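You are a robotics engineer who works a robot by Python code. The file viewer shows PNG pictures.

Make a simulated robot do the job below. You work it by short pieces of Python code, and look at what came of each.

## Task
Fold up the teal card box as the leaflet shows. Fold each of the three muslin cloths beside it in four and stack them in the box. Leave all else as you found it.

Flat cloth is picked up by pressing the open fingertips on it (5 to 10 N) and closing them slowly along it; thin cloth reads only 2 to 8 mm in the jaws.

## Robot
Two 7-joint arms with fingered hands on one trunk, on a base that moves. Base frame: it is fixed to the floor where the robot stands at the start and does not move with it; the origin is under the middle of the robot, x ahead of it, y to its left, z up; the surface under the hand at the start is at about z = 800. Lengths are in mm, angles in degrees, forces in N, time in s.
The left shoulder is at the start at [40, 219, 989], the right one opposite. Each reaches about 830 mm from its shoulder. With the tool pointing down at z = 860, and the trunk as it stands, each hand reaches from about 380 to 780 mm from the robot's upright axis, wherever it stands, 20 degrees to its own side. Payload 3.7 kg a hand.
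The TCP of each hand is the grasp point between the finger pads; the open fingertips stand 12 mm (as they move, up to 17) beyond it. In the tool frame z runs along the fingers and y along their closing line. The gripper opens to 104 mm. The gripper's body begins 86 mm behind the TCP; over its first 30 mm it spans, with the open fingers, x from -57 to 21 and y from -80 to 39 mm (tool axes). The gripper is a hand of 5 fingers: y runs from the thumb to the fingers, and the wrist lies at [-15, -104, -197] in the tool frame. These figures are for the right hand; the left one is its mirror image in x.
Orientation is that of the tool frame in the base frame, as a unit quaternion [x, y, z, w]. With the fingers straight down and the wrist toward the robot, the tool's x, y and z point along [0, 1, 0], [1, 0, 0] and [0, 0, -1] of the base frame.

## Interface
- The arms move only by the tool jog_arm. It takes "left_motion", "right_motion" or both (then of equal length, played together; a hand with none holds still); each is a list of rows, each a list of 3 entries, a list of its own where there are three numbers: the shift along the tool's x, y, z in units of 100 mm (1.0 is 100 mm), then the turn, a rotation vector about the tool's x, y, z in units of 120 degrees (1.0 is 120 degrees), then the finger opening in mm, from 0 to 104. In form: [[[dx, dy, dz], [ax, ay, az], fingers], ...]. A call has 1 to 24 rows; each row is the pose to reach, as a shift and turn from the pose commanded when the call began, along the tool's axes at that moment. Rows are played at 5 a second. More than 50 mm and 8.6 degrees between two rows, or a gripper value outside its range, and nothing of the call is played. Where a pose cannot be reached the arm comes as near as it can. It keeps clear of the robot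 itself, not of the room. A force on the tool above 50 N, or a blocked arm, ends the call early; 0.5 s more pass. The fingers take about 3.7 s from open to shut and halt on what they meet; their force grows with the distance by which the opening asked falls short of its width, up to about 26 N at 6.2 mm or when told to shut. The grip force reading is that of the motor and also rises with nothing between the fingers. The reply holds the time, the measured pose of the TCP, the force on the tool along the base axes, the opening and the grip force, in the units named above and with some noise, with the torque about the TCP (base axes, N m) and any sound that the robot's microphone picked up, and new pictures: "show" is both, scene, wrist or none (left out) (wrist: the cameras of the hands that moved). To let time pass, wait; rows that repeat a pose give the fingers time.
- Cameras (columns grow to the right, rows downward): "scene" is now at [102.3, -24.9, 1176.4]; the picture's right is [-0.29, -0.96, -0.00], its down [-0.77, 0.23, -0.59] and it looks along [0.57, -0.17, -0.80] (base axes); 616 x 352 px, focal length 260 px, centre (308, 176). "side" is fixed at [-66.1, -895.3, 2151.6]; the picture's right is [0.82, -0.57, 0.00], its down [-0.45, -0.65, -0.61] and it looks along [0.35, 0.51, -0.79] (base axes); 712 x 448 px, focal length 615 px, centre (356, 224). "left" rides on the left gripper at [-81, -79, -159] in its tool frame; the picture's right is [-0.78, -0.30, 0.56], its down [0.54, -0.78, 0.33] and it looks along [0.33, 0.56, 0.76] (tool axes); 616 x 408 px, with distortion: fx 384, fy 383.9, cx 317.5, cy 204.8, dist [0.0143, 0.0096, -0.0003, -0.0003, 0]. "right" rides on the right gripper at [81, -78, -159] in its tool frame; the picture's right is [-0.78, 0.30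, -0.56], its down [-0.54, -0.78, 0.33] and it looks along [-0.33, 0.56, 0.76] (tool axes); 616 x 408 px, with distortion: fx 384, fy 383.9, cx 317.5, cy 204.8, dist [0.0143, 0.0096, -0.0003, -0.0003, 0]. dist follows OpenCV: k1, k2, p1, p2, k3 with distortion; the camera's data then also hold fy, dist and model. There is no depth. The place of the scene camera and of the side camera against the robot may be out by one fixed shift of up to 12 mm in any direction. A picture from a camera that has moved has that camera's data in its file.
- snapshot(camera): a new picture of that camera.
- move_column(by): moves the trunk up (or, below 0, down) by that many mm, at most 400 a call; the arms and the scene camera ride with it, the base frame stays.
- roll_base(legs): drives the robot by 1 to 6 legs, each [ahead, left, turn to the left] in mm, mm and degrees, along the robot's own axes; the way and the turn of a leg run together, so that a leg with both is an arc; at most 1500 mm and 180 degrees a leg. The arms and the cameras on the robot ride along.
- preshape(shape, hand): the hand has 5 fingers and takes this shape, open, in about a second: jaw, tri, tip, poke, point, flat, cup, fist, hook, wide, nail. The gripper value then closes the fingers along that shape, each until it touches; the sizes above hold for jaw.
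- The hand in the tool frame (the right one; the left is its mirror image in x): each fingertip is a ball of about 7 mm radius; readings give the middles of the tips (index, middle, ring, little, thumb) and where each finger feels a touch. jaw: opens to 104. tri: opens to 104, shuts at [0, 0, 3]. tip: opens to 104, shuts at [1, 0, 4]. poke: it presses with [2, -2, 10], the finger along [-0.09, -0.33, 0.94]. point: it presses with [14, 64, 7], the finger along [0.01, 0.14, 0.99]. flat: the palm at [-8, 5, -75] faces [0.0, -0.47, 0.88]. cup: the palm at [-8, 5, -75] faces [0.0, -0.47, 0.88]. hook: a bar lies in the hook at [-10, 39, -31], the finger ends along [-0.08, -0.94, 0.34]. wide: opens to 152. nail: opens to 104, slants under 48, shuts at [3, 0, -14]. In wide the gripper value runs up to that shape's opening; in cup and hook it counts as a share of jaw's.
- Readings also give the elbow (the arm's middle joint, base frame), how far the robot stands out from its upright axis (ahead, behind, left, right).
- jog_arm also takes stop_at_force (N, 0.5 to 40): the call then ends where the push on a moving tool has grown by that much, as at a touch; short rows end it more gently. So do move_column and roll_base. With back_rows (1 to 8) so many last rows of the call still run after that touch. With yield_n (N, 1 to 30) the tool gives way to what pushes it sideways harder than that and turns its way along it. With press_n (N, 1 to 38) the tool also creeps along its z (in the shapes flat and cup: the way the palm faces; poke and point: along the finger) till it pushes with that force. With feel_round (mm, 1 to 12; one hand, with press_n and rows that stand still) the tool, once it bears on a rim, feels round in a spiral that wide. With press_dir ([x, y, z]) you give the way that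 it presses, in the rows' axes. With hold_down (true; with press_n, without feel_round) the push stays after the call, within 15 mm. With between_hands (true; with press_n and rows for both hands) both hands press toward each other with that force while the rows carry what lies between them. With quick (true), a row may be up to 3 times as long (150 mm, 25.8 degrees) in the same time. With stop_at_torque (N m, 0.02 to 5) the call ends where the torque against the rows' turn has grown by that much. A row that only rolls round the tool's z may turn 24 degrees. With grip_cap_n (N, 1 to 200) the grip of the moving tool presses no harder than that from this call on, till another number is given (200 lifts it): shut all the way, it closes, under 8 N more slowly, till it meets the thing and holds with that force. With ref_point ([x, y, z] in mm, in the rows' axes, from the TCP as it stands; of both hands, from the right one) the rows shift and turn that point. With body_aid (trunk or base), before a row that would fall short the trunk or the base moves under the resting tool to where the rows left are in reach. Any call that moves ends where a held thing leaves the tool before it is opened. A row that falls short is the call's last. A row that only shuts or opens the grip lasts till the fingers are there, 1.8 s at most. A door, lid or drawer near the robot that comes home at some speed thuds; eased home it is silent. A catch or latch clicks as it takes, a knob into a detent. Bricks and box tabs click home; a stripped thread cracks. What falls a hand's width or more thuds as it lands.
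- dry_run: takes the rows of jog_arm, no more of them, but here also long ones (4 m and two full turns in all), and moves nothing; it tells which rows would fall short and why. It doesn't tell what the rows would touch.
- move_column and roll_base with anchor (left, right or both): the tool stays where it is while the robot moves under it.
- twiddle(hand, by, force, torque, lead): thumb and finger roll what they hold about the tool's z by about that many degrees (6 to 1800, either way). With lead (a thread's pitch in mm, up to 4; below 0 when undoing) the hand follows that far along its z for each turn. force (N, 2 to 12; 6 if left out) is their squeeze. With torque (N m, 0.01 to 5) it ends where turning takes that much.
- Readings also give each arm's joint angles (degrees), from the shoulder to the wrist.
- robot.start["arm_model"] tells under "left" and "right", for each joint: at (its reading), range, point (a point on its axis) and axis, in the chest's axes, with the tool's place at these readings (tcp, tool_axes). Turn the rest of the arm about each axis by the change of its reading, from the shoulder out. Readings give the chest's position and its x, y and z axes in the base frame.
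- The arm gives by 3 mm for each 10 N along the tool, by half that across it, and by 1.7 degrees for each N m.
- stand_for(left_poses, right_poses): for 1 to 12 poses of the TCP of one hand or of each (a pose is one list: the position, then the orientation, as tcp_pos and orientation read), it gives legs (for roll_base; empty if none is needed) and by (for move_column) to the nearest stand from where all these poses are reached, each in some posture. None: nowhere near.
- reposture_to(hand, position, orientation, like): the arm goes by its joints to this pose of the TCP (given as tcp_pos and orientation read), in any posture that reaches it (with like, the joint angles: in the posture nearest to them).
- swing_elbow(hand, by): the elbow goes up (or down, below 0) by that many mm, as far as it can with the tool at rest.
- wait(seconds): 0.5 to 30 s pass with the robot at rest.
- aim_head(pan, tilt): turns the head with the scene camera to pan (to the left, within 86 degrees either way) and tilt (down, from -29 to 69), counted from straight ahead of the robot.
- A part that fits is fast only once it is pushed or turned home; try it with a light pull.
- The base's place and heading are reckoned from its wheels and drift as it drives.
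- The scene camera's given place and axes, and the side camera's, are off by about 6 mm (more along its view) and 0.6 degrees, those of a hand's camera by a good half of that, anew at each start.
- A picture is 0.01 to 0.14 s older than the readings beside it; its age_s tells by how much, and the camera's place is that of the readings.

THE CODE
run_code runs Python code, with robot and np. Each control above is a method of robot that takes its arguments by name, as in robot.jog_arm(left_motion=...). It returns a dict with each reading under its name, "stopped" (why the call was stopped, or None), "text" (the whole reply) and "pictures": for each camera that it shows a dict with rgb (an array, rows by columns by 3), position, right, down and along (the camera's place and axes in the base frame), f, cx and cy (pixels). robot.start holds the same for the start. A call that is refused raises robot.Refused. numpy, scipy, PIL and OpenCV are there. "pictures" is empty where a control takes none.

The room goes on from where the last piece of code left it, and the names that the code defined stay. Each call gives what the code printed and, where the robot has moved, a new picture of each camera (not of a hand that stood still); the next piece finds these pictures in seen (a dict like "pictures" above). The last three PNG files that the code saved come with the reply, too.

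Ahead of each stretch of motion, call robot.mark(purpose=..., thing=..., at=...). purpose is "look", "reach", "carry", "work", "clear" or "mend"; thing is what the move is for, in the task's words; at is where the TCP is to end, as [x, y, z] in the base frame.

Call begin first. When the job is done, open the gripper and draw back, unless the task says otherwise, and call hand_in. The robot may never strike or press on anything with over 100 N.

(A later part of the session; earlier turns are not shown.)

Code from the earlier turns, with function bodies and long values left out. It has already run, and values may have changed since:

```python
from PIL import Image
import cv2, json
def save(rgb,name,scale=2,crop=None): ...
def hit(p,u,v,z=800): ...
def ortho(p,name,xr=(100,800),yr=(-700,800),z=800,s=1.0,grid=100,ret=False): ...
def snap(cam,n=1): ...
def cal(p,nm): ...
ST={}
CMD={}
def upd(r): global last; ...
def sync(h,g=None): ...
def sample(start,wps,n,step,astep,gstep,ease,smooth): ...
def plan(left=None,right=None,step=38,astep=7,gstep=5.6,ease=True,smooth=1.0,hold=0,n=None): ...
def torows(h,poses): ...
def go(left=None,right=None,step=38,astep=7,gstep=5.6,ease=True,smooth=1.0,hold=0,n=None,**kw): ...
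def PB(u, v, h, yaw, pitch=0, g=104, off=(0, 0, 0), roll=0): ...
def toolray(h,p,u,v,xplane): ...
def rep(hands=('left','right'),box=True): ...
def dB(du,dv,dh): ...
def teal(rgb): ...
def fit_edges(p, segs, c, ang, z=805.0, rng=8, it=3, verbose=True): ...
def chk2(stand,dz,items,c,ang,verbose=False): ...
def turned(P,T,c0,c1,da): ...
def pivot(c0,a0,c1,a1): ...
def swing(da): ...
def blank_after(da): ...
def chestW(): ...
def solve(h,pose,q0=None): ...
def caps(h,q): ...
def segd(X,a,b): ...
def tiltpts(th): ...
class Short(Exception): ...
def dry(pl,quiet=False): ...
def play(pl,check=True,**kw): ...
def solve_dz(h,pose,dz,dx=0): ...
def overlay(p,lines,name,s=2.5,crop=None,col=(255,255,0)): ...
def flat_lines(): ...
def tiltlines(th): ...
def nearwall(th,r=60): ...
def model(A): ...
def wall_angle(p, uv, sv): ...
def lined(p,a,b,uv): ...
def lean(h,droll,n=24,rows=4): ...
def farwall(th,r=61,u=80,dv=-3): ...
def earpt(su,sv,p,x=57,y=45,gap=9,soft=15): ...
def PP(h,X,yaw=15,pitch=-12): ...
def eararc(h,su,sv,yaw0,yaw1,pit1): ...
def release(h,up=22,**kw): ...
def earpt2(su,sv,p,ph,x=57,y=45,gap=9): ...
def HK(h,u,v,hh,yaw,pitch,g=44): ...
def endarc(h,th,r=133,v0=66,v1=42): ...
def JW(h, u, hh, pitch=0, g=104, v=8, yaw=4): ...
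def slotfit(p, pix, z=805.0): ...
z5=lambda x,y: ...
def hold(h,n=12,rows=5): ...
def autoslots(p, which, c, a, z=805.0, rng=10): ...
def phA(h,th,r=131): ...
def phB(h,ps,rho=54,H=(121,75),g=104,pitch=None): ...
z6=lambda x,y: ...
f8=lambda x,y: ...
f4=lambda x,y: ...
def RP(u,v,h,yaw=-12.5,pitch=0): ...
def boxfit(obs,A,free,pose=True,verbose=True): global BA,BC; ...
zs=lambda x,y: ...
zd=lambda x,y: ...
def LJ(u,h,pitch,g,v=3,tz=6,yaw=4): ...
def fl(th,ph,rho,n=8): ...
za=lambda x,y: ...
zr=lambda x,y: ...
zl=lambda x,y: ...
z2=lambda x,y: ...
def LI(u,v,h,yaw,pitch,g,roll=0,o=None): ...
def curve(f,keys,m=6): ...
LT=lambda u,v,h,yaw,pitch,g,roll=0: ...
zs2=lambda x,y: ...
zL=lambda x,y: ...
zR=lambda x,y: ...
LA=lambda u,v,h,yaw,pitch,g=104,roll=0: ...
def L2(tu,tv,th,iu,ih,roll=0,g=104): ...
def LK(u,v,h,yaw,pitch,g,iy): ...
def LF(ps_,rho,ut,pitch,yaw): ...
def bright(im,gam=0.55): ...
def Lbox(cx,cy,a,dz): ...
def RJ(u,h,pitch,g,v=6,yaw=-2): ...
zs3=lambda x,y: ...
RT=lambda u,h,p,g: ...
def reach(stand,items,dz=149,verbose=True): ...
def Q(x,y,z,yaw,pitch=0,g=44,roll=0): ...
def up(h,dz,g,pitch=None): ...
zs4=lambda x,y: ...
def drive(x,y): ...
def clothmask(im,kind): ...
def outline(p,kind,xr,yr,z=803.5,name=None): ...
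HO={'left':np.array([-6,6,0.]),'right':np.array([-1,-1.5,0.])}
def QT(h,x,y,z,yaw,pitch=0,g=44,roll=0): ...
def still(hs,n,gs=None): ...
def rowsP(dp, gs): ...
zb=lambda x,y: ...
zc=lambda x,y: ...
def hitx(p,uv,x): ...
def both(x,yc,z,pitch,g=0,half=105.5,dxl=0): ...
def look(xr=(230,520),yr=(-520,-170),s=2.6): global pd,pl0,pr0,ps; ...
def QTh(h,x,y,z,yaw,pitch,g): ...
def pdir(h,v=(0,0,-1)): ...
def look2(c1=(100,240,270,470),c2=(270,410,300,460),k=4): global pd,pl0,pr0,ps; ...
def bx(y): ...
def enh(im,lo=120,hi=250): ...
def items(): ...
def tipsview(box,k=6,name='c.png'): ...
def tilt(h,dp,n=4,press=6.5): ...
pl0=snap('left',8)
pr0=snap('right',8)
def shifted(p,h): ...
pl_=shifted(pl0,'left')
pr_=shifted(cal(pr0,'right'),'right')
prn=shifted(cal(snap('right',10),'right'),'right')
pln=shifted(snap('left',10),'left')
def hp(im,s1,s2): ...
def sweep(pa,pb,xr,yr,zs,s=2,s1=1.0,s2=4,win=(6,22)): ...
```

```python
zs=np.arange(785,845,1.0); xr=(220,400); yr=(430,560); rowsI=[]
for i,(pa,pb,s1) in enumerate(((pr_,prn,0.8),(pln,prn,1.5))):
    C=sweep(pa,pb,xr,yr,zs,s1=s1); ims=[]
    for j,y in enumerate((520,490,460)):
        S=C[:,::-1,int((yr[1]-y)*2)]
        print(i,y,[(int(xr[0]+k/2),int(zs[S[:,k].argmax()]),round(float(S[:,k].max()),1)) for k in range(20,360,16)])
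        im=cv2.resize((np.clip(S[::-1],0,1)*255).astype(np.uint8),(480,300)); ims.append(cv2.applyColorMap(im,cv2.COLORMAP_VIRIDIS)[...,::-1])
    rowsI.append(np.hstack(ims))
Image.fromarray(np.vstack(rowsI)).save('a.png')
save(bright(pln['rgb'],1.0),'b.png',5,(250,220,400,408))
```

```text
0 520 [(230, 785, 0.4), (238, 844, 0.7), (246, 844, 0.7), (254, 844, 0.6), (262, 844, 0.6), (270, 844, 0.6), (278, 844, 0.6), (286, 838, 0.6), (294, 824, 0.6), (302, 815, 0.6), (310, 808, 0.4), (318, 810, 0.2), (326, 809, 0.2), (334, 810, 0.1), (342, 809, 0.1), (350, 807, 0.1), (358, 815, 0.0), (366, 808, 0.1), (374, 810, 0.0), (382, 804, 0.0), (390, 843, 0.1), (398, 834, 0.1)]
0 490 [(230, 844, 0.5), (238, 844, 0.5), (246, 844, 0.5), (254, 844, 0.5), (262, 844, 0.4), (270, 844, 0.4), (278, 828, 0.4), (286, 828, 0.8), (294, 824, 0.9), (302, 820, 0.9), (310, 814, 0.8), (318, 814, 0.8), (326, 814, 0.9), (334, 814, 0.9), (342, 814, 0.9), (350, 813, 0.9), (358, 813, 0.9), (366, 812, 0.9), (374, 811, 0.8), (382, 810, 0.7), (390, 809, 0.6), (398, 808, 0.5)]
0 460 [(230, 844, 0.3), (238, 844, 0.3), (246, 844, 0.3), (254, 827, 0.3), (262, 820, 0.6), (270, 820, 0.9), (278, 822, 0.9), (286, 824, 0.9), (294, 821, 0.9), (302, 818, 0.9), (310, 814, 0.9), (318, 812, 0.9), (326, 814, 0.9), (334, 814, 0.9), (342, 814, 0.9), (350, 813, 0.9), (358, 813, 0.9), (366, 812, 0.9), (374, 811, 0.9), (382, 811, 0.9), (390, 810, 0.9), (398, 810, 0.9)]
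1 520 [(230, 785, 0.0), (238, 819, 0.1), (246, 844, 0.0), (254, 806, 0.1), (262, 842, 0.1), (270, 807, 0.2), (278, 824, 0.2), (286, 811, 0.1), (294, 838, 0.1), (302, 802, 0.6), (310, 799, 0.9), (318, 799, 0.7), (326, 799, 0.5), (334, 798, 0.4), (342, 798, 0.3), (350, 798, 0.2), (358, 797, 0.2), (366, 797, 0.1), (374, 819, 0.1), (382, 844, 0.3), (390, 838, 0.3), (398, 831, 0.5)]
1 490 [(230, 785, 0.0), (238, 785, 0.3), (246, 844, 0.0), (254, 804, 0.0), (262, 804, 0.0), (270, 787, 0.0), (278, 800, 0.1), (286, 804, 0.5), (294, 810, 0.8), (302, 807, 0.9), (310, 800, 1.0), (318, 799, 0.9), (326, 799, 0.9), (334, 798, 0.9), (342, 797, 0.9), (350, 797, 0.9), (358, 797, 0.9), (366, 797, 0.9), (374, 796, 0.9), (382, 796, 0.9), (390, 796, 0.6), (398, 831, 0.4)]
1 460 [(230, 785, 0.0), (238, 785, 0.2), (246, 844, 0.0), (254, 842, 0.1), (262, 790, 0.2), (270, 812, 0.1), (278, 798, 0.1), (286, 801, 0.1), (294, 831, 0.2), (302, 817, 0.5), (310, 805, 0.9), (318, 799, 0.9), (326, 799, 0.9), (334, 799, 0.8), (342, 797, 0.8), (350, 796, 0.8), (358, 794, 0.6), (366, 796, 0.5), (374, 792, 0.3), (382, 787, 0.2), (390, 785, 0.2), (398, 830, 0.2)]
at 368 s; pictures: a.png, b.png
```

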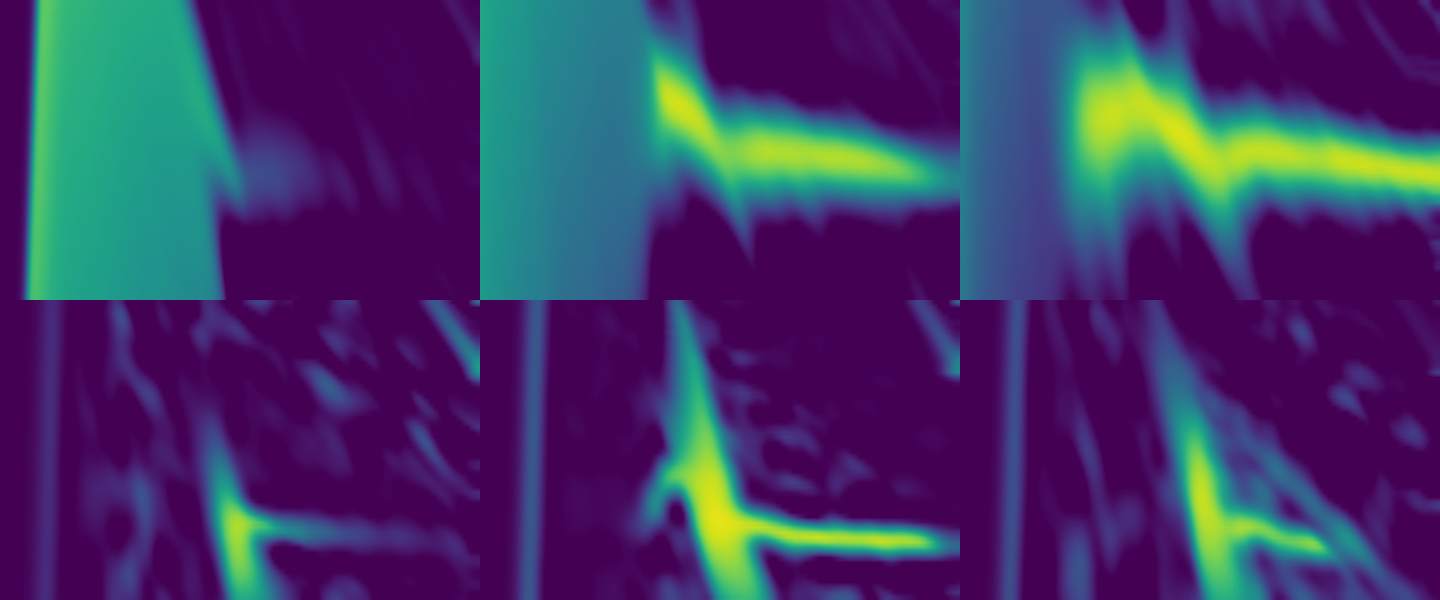

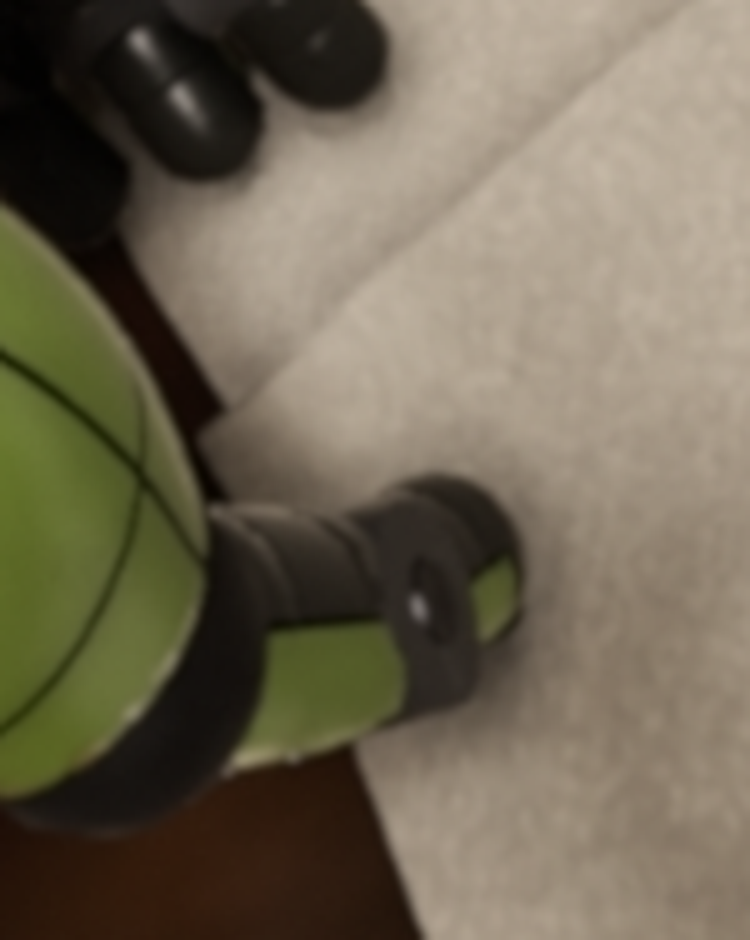

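```python
robot.mark(purpose='mend',thing='white muslin cloth, pleat at the midline',at=[297,587,814])
r=upd(robot.jog_arm(**still(('left',),1,[66]),press_n=6)); sync('left',66); rep(box=False)
look((130,480),(310,670),2.4)
```

```text
t 369.4 | stopped:  | right_touch: [-, -, -, -, [3.9, -32.0, 11.3]]
 L P[297.8 586.1 812.7] ypr[-4.   0.5  0. ] g54.2 gf0.0 F[0.9 0.1 5.5]
 R P[313.7 385.4 812.3] ypr[15.9 -0.7  0. ] g39.8 gf0.0 F[ 0.8 -2.3 11. ]
at 370 s; pictures: scene, left, side, a.png, b.png, c.png
```

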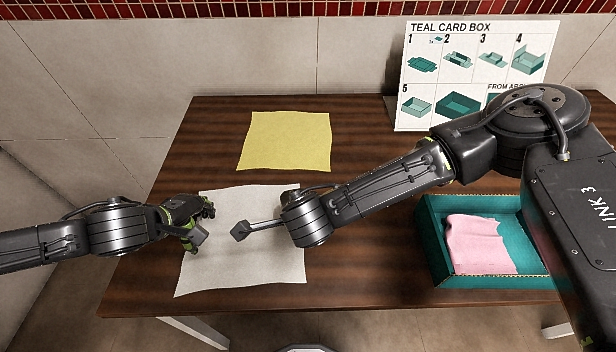

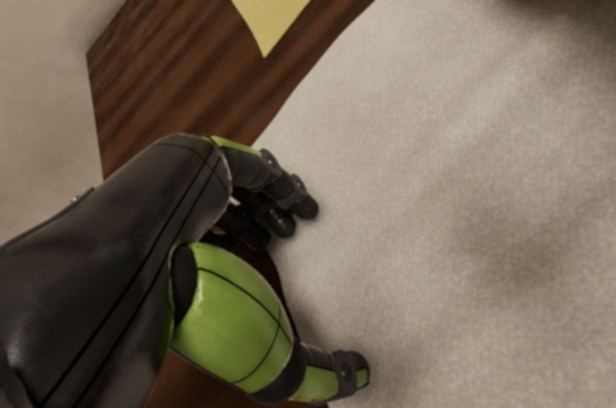

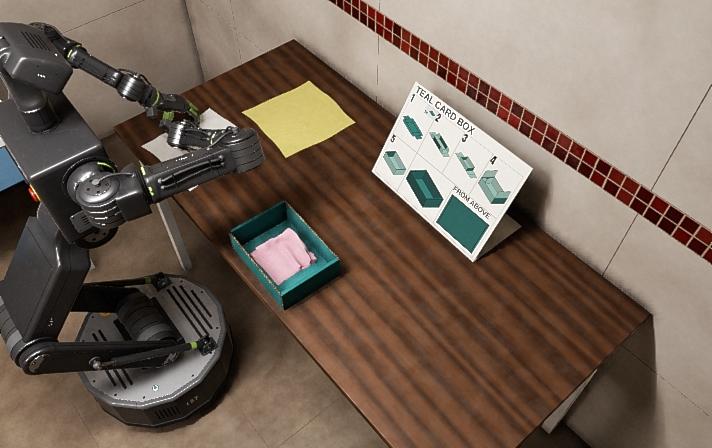

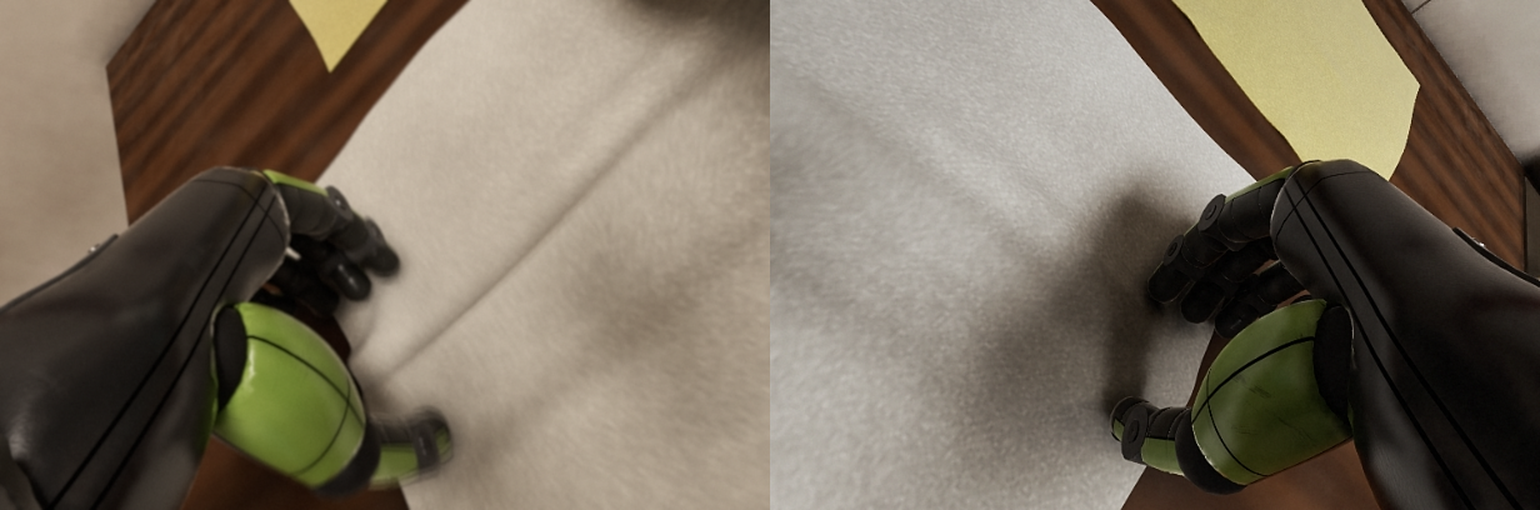

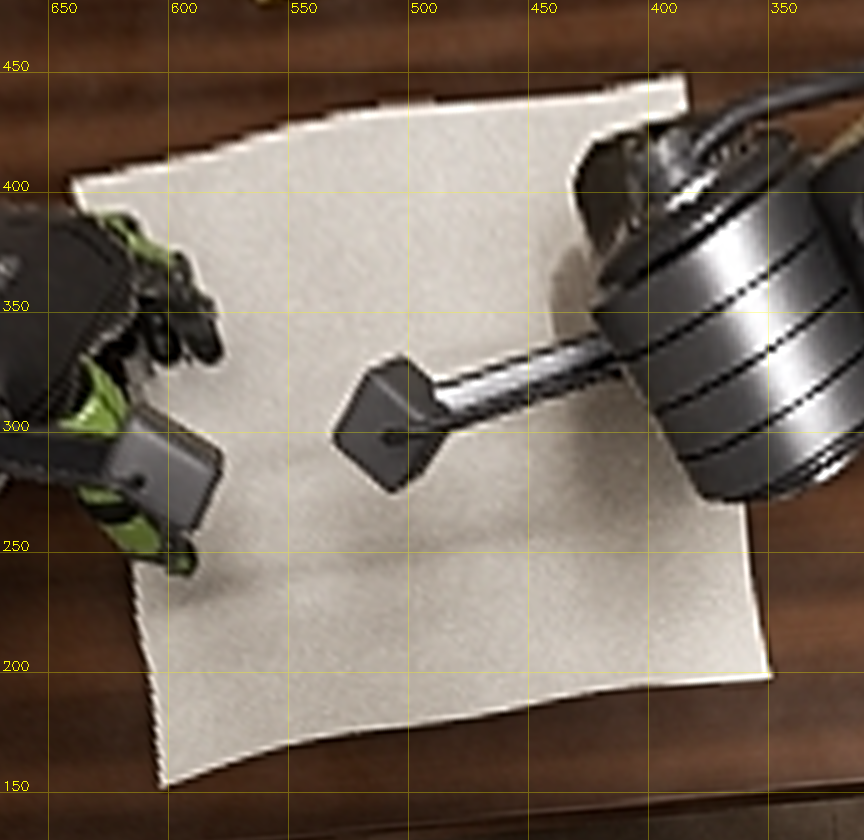

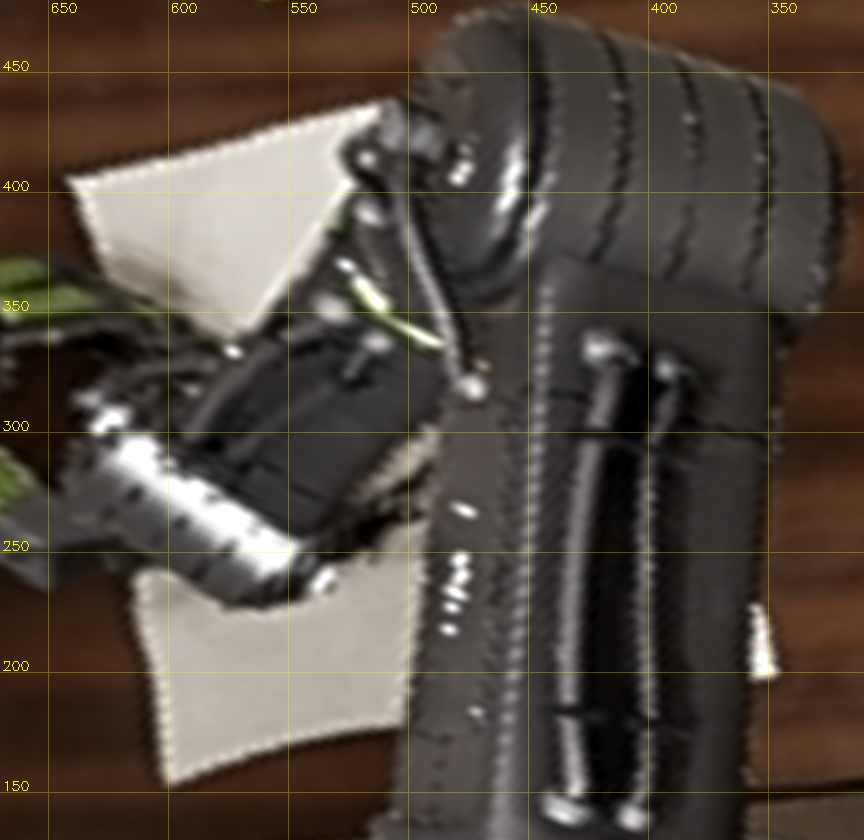

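```python
prn=shifted(cal(snap('right',16),'right'),'right')
def edge_prof(p,xr,yr,s=4,sign=1):
    im=ortho(p,'',xr,yr,803.5,s,ret=True).astype(np.float32).mean(2); out=[]
    for j in range(im.shape[1]):
        c=cv2.GaussianBlur(im[:,j][:,None],(0,0),1.5)[:,0]; d=np.gradient(c)*sign; k=d.argmax(); a,b=max(k-8,0),min(k+9,len(d)); w=np.clip(d[a:b]-0.2*d[k],0,None)
        out.append((yr[1]-j/s,xr[1]-(w*np.arange(a,b)).sum()/w.sum()/s))
    return np.array(out)
from scipy.ndimage import gaussian_filter1d as gf1
def plot(curves,name,h=260,w=1300):
    im=np.full((h*len(curves),w,3),255,np.uint8)
    for i,(x,y) in enumerate(curves):
        u=(x-x.min())/(np.ptp(x))*(w-20)+10; v=h*(i+1)-15-(y-y.min())/np.ptp(y)*(h-30)
        for t in range(int(np.ceil(x.min()/10))*10,int(x.max())+1,10):
            uu=int((t-x.min())/np.ptp(x)*(w-20)+10); cv2.line(im,(uu,h*i),(uu,h*(i+1)),(220,220,220),1); cv2.putText(im,str(t),(uu+2,h*i+12),0,0.4,(0,0,0),1)
        cv2.polylines(im,[np.c_[u,v].astype(np.int32)],False,(200,0,0),1); cv2.putText(im,f'{y.min():.3f}..{y.max():.3f}',(10,h*i+30),0,0.5,(0,0,200),1)
    Image.fromarray(im).save(name)
E=edge_prof(prn,(415,460),(400,505)); E2=edge_prof(prn,(470,520),(370,485),sign=-1); E3=edge_prof(pr_,(415,460),(395,545))
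sl=lambda E:(E[8:-8,0],np.degrees(gf1(E[:,1],6,order=1)*4)[8:-8])
plot([sl(E),sl(E2),sl(E3)],'a.png'); print(snap('left',1).keys()); upd(robot.wait(0.5)) if False else None
```

```text
dict_keys(['position', 'right', 'down', 'along', 'f', 'cx', 'cy', 'fy', 'dist', 'model', 'age_s', 'rgb'])
at 370 s; pictures: a.png
```

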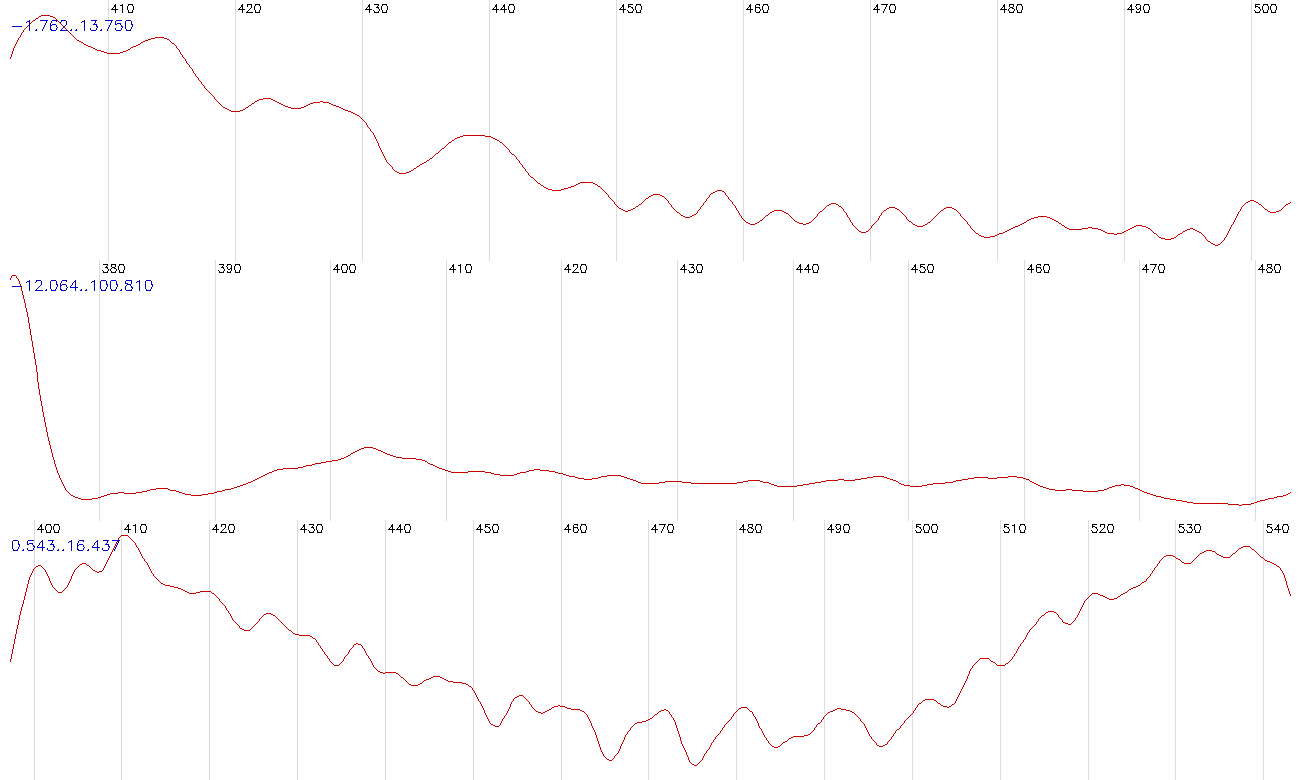

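```python
robot.mark(purpose='reach',thing='white muslin cloth, midline',at=[301,487,813])
sync('left',66); sync('right',40)
go(left=[QT('left',290,591,826,-4,0,66),QT('left',287,591,825,-4,0,54),QT('left',286,591,819,-4,0,54)],
   right=[QT('right',317,384,826,16,-0.6,40),QT('right',315,384,825,16,-0.6,54),QT('right',315,384,818,16,-0.6,54)],step=12,smooth=0.3)
r=upd(robot.jog_arm(**still(('left','right'),6),press_n=9))
for h in ST: sync(h)
rep(box=False); print(ST['left']['tips'].round(0).tolist(),ST['right']['tips'].round(0).tolist())
look((130,480),(310,670),2.4)
```

```text
!! right off by 4.1 [-0.5 -0.5 -4. ]
t 373.3 | stopped:  | left_mean force: [-0.02, 0.34, 7.56] / right_mean force: [-0.16, -0.08, 7.99]
 L P[292.8 586.5 812.7] ypr[-4.1  0.3 -0.2] g53.6 gf0.0 F[-0.9  0.1 10.4]
 R P[310.2 386.  812.1] ypr[15.7 -0.7  0. ] g54.1 gf0.1 F[-0.4  0.   6.8]
[[-6.0, 32.0, 4.0], [11.0, 35.0, 4.0], [28.0, 34.0, 0.0], [43.0, 38.0, -12.0], [0.0, -35.0, 3.0]] [[6.0, 34.0, 4.0], [-12.0, 34.0, 4.0], [-27.0, 34.0, -0.0], [-42.0, 37.0, -12.0], [-0.0, -36.0, 2.0]]
at 373 s; pictures: scene, right, left, side, a.png, b.png, c.png
```

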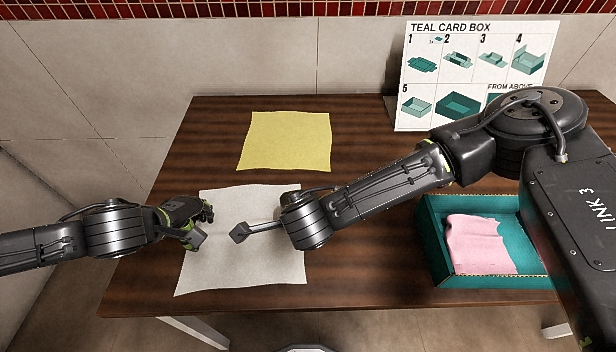

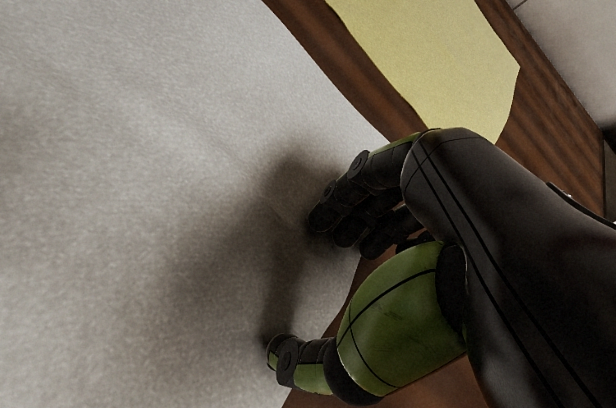

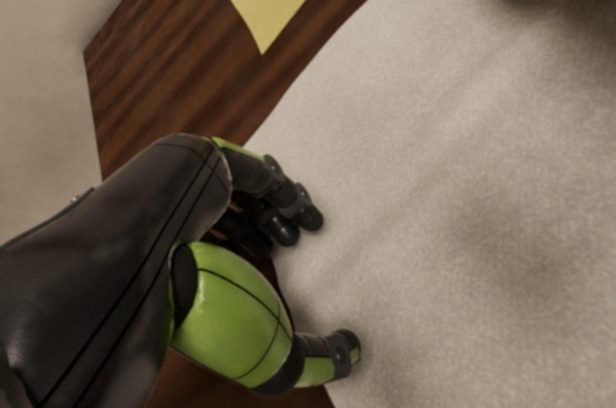

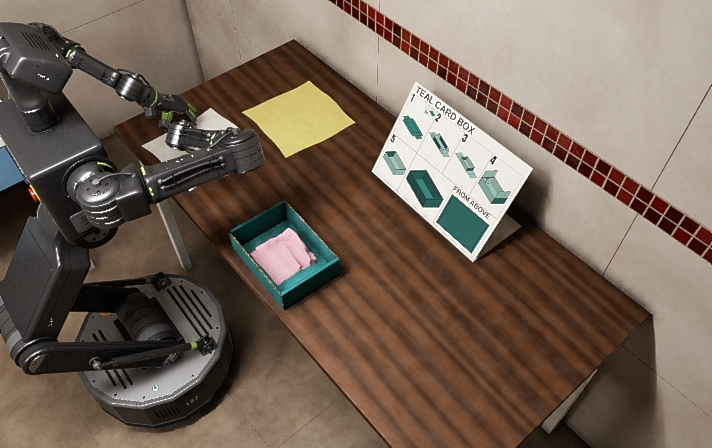

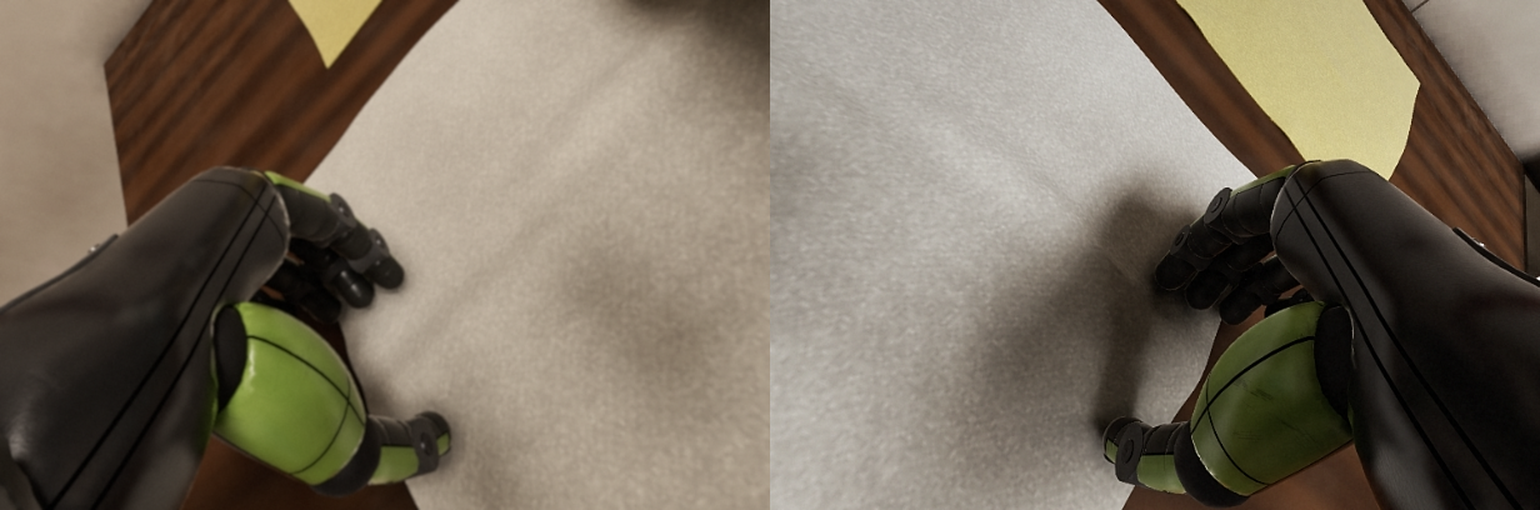

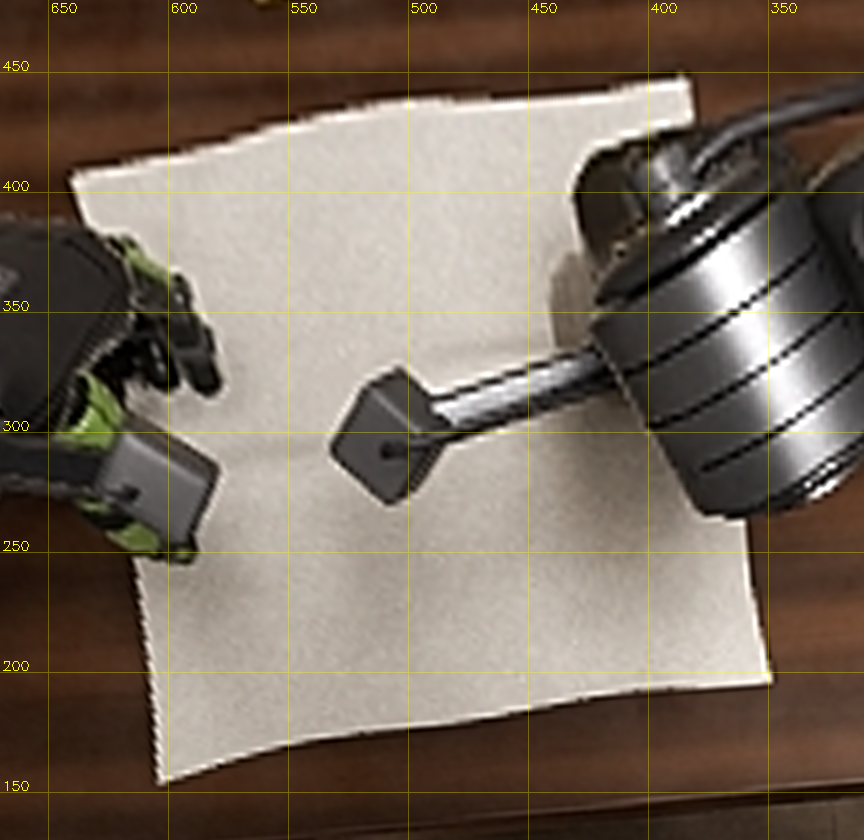

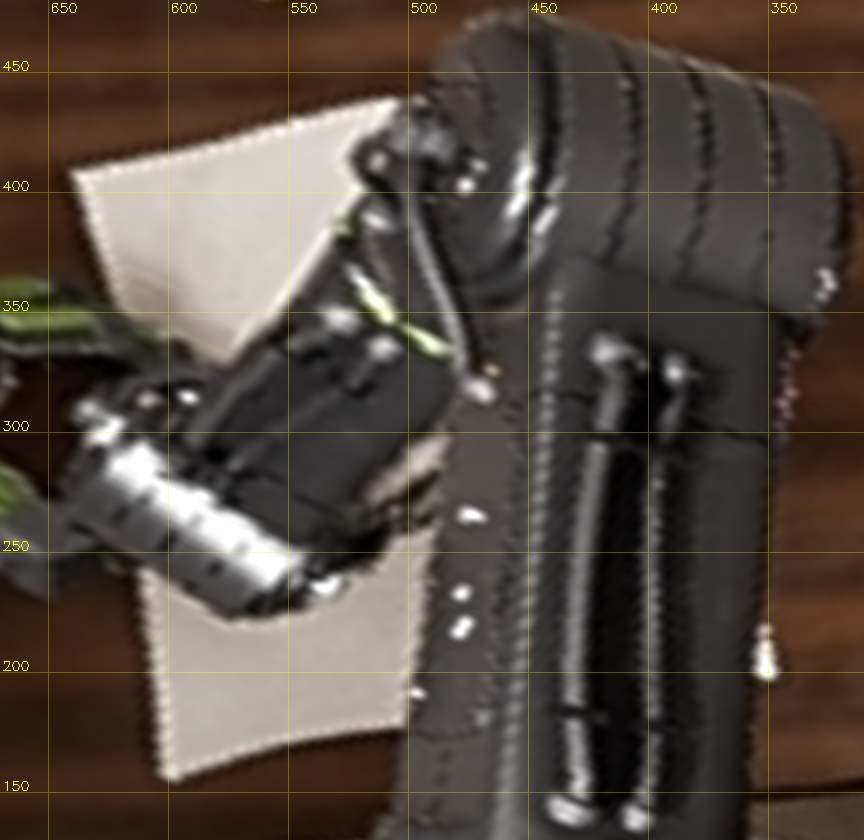

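```python
robot.mark(purpose='work',thing='white muslin cloth, first fold',at=[301,487,813])
r=upd(robot.jog_arm(**still(('left','right'),4,[0]*4),press_n=8.5))
for h in ST: sync(h,0)
rep(box=False); print(ST['left']['tips'].round(0).tolist(),ST['right']['tips'].round(0).tolist())
look((130,480),(310,670),2.4)
```

```text
t 377.1 | stopped:  | left_mean force: [0.18, -1.16, 6.46] / right_mean force: [-1.24, -0.3, 8.24]
 L P[292.7 585.5 811.7] ypr[-4.1 -0.2 -0.2] g0.7 gf26.5 F[-0.2 -0.8  7.9]
 R P[309.9 386.4 811.1] ypr[15.7 -0.3 -0. ] g0.0 gf25.9 F[-0.7 -0.3  7.7]
[[-7.0, 15.0, 3.0], [13.0, 2.0, 3.0], [28.0, 7.0, 0.0], [43.0, 8.0, -12.0], [-3.0, 1.0, 1.0]] [[6.0, -1.0, 3.0], [-10.0, -2.0, 3.0], [-28.0, -1.0, -0.0], [-42.0, 2.0, -12.0], [1.0, -16.0, 1.0]]
at 377 s; pictures: scene, right, left, side, a.png, b.png, c.png
```

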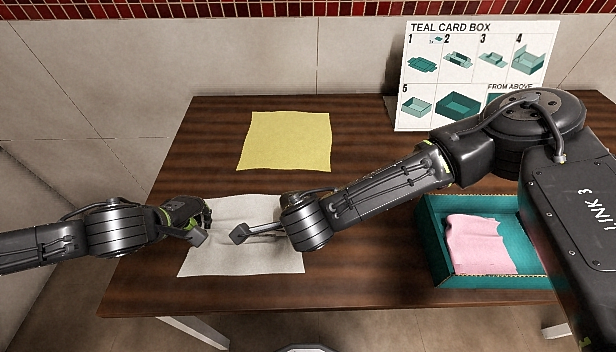

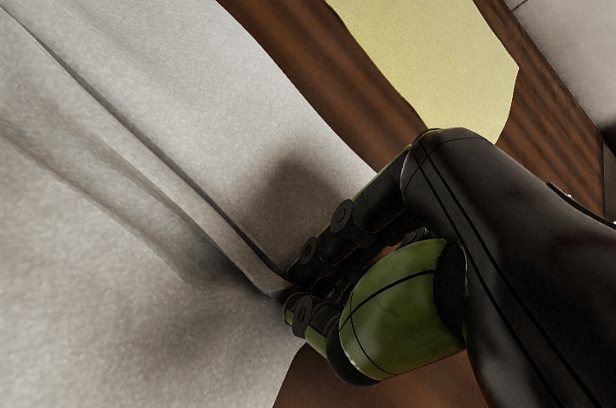

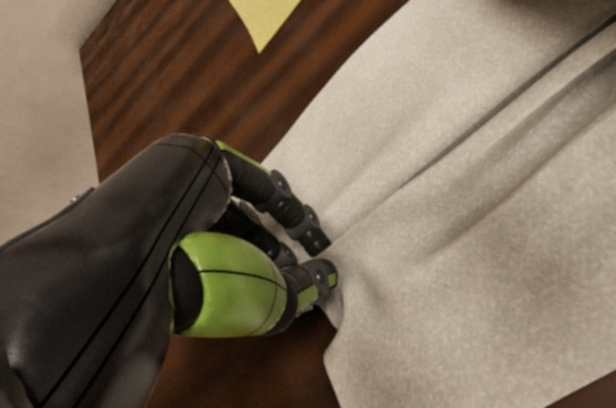

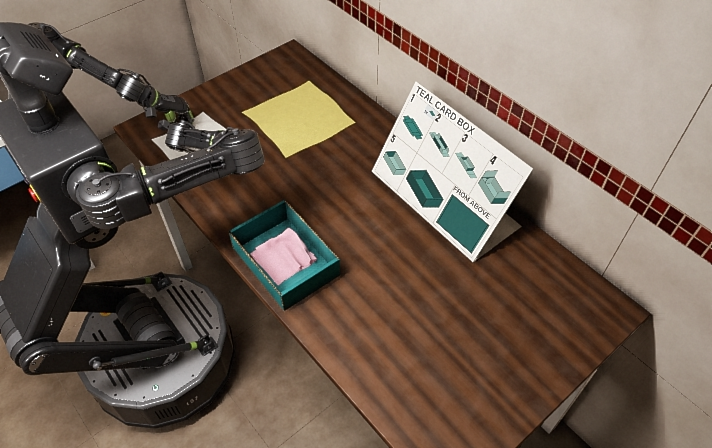

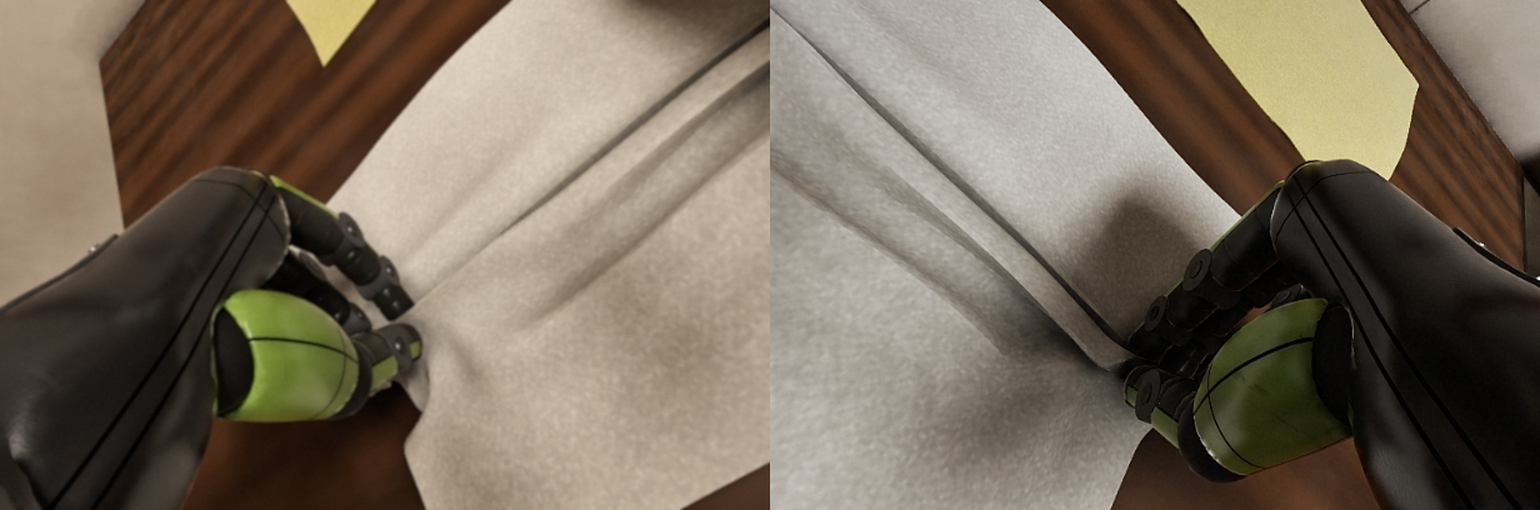

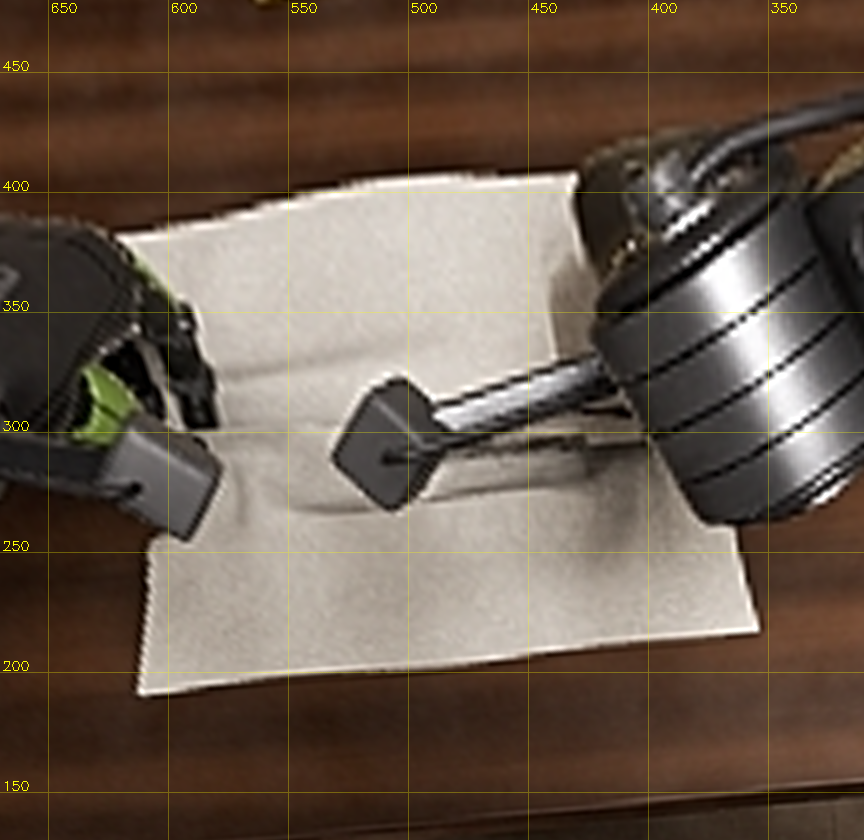

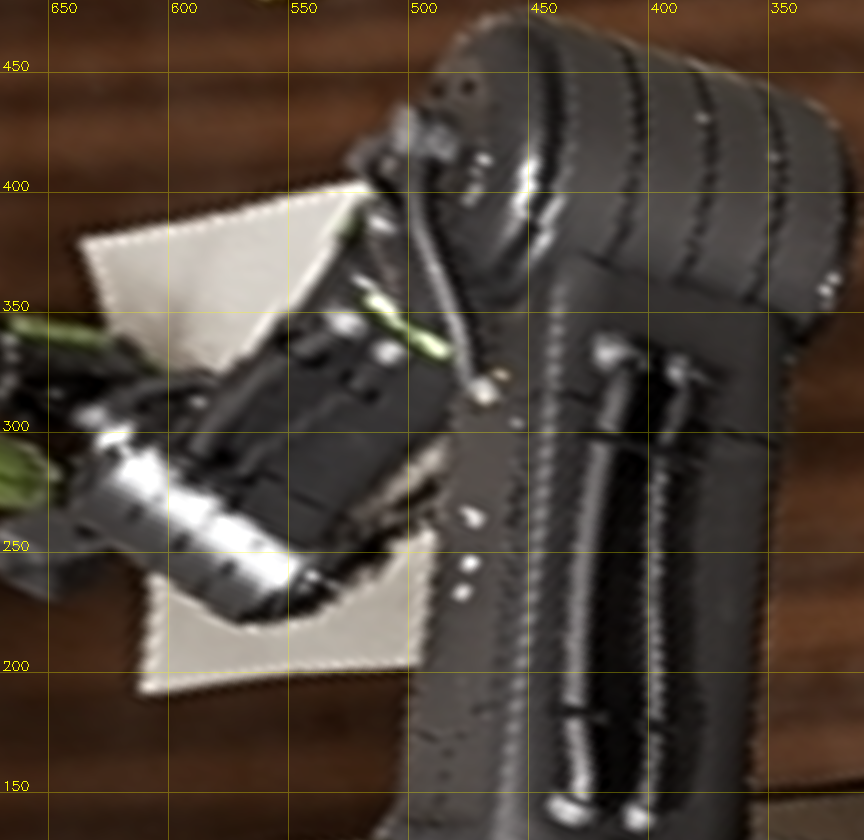

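```python
L=CMD['left'];R=CMD['right']
go(left=[(L[0]+[-4,0,62],L[1],0)],right=[(R[0]+[0,0,62],R[1],0)],step=14)
for h in ST: sync(h,0)
rep(box=False); print(ST['left']['tips'].round(0).tolist(),ST['right']['tips'].round(0).tolist())
look2((160,300,140,340),(70,210,130,290))
```

```text
!! left off by 4.2 [-0.1  0.5 -4.2]
!! right off by 5.0 [ 0.9 -0.9 -4.8]
t 378.9 | stopped:  | 
 L P[288.6 586.  869.5] ypr[-4.  -0.5 -0.2] g0.5 gf25.8 F[ 0.2 -1.  -0.1]
 R P[310.8 385.5 868.3] ypr[15.8 -0.4 -0.2] g0.0 gf26.3 F[ 0.1  0.4 -0.5]
[[-5.0, 17.0, 3.0], [11.0, 0.0, 2.0], [28.0, 7.0, 0.0], [43.0, 8.0, -12.0], [-3.0, 3.0, 1.0]] [[6.0, -1.0, 3.0], [-10.0, -2.0, 4.0], [-28.0, -1.0, -0.0], [-42.0, 2.0, -12.0], [-0.0, -15.0, 2.0]]
at 379 s; pictures: scene, right, left, side, a.png, b.png
```

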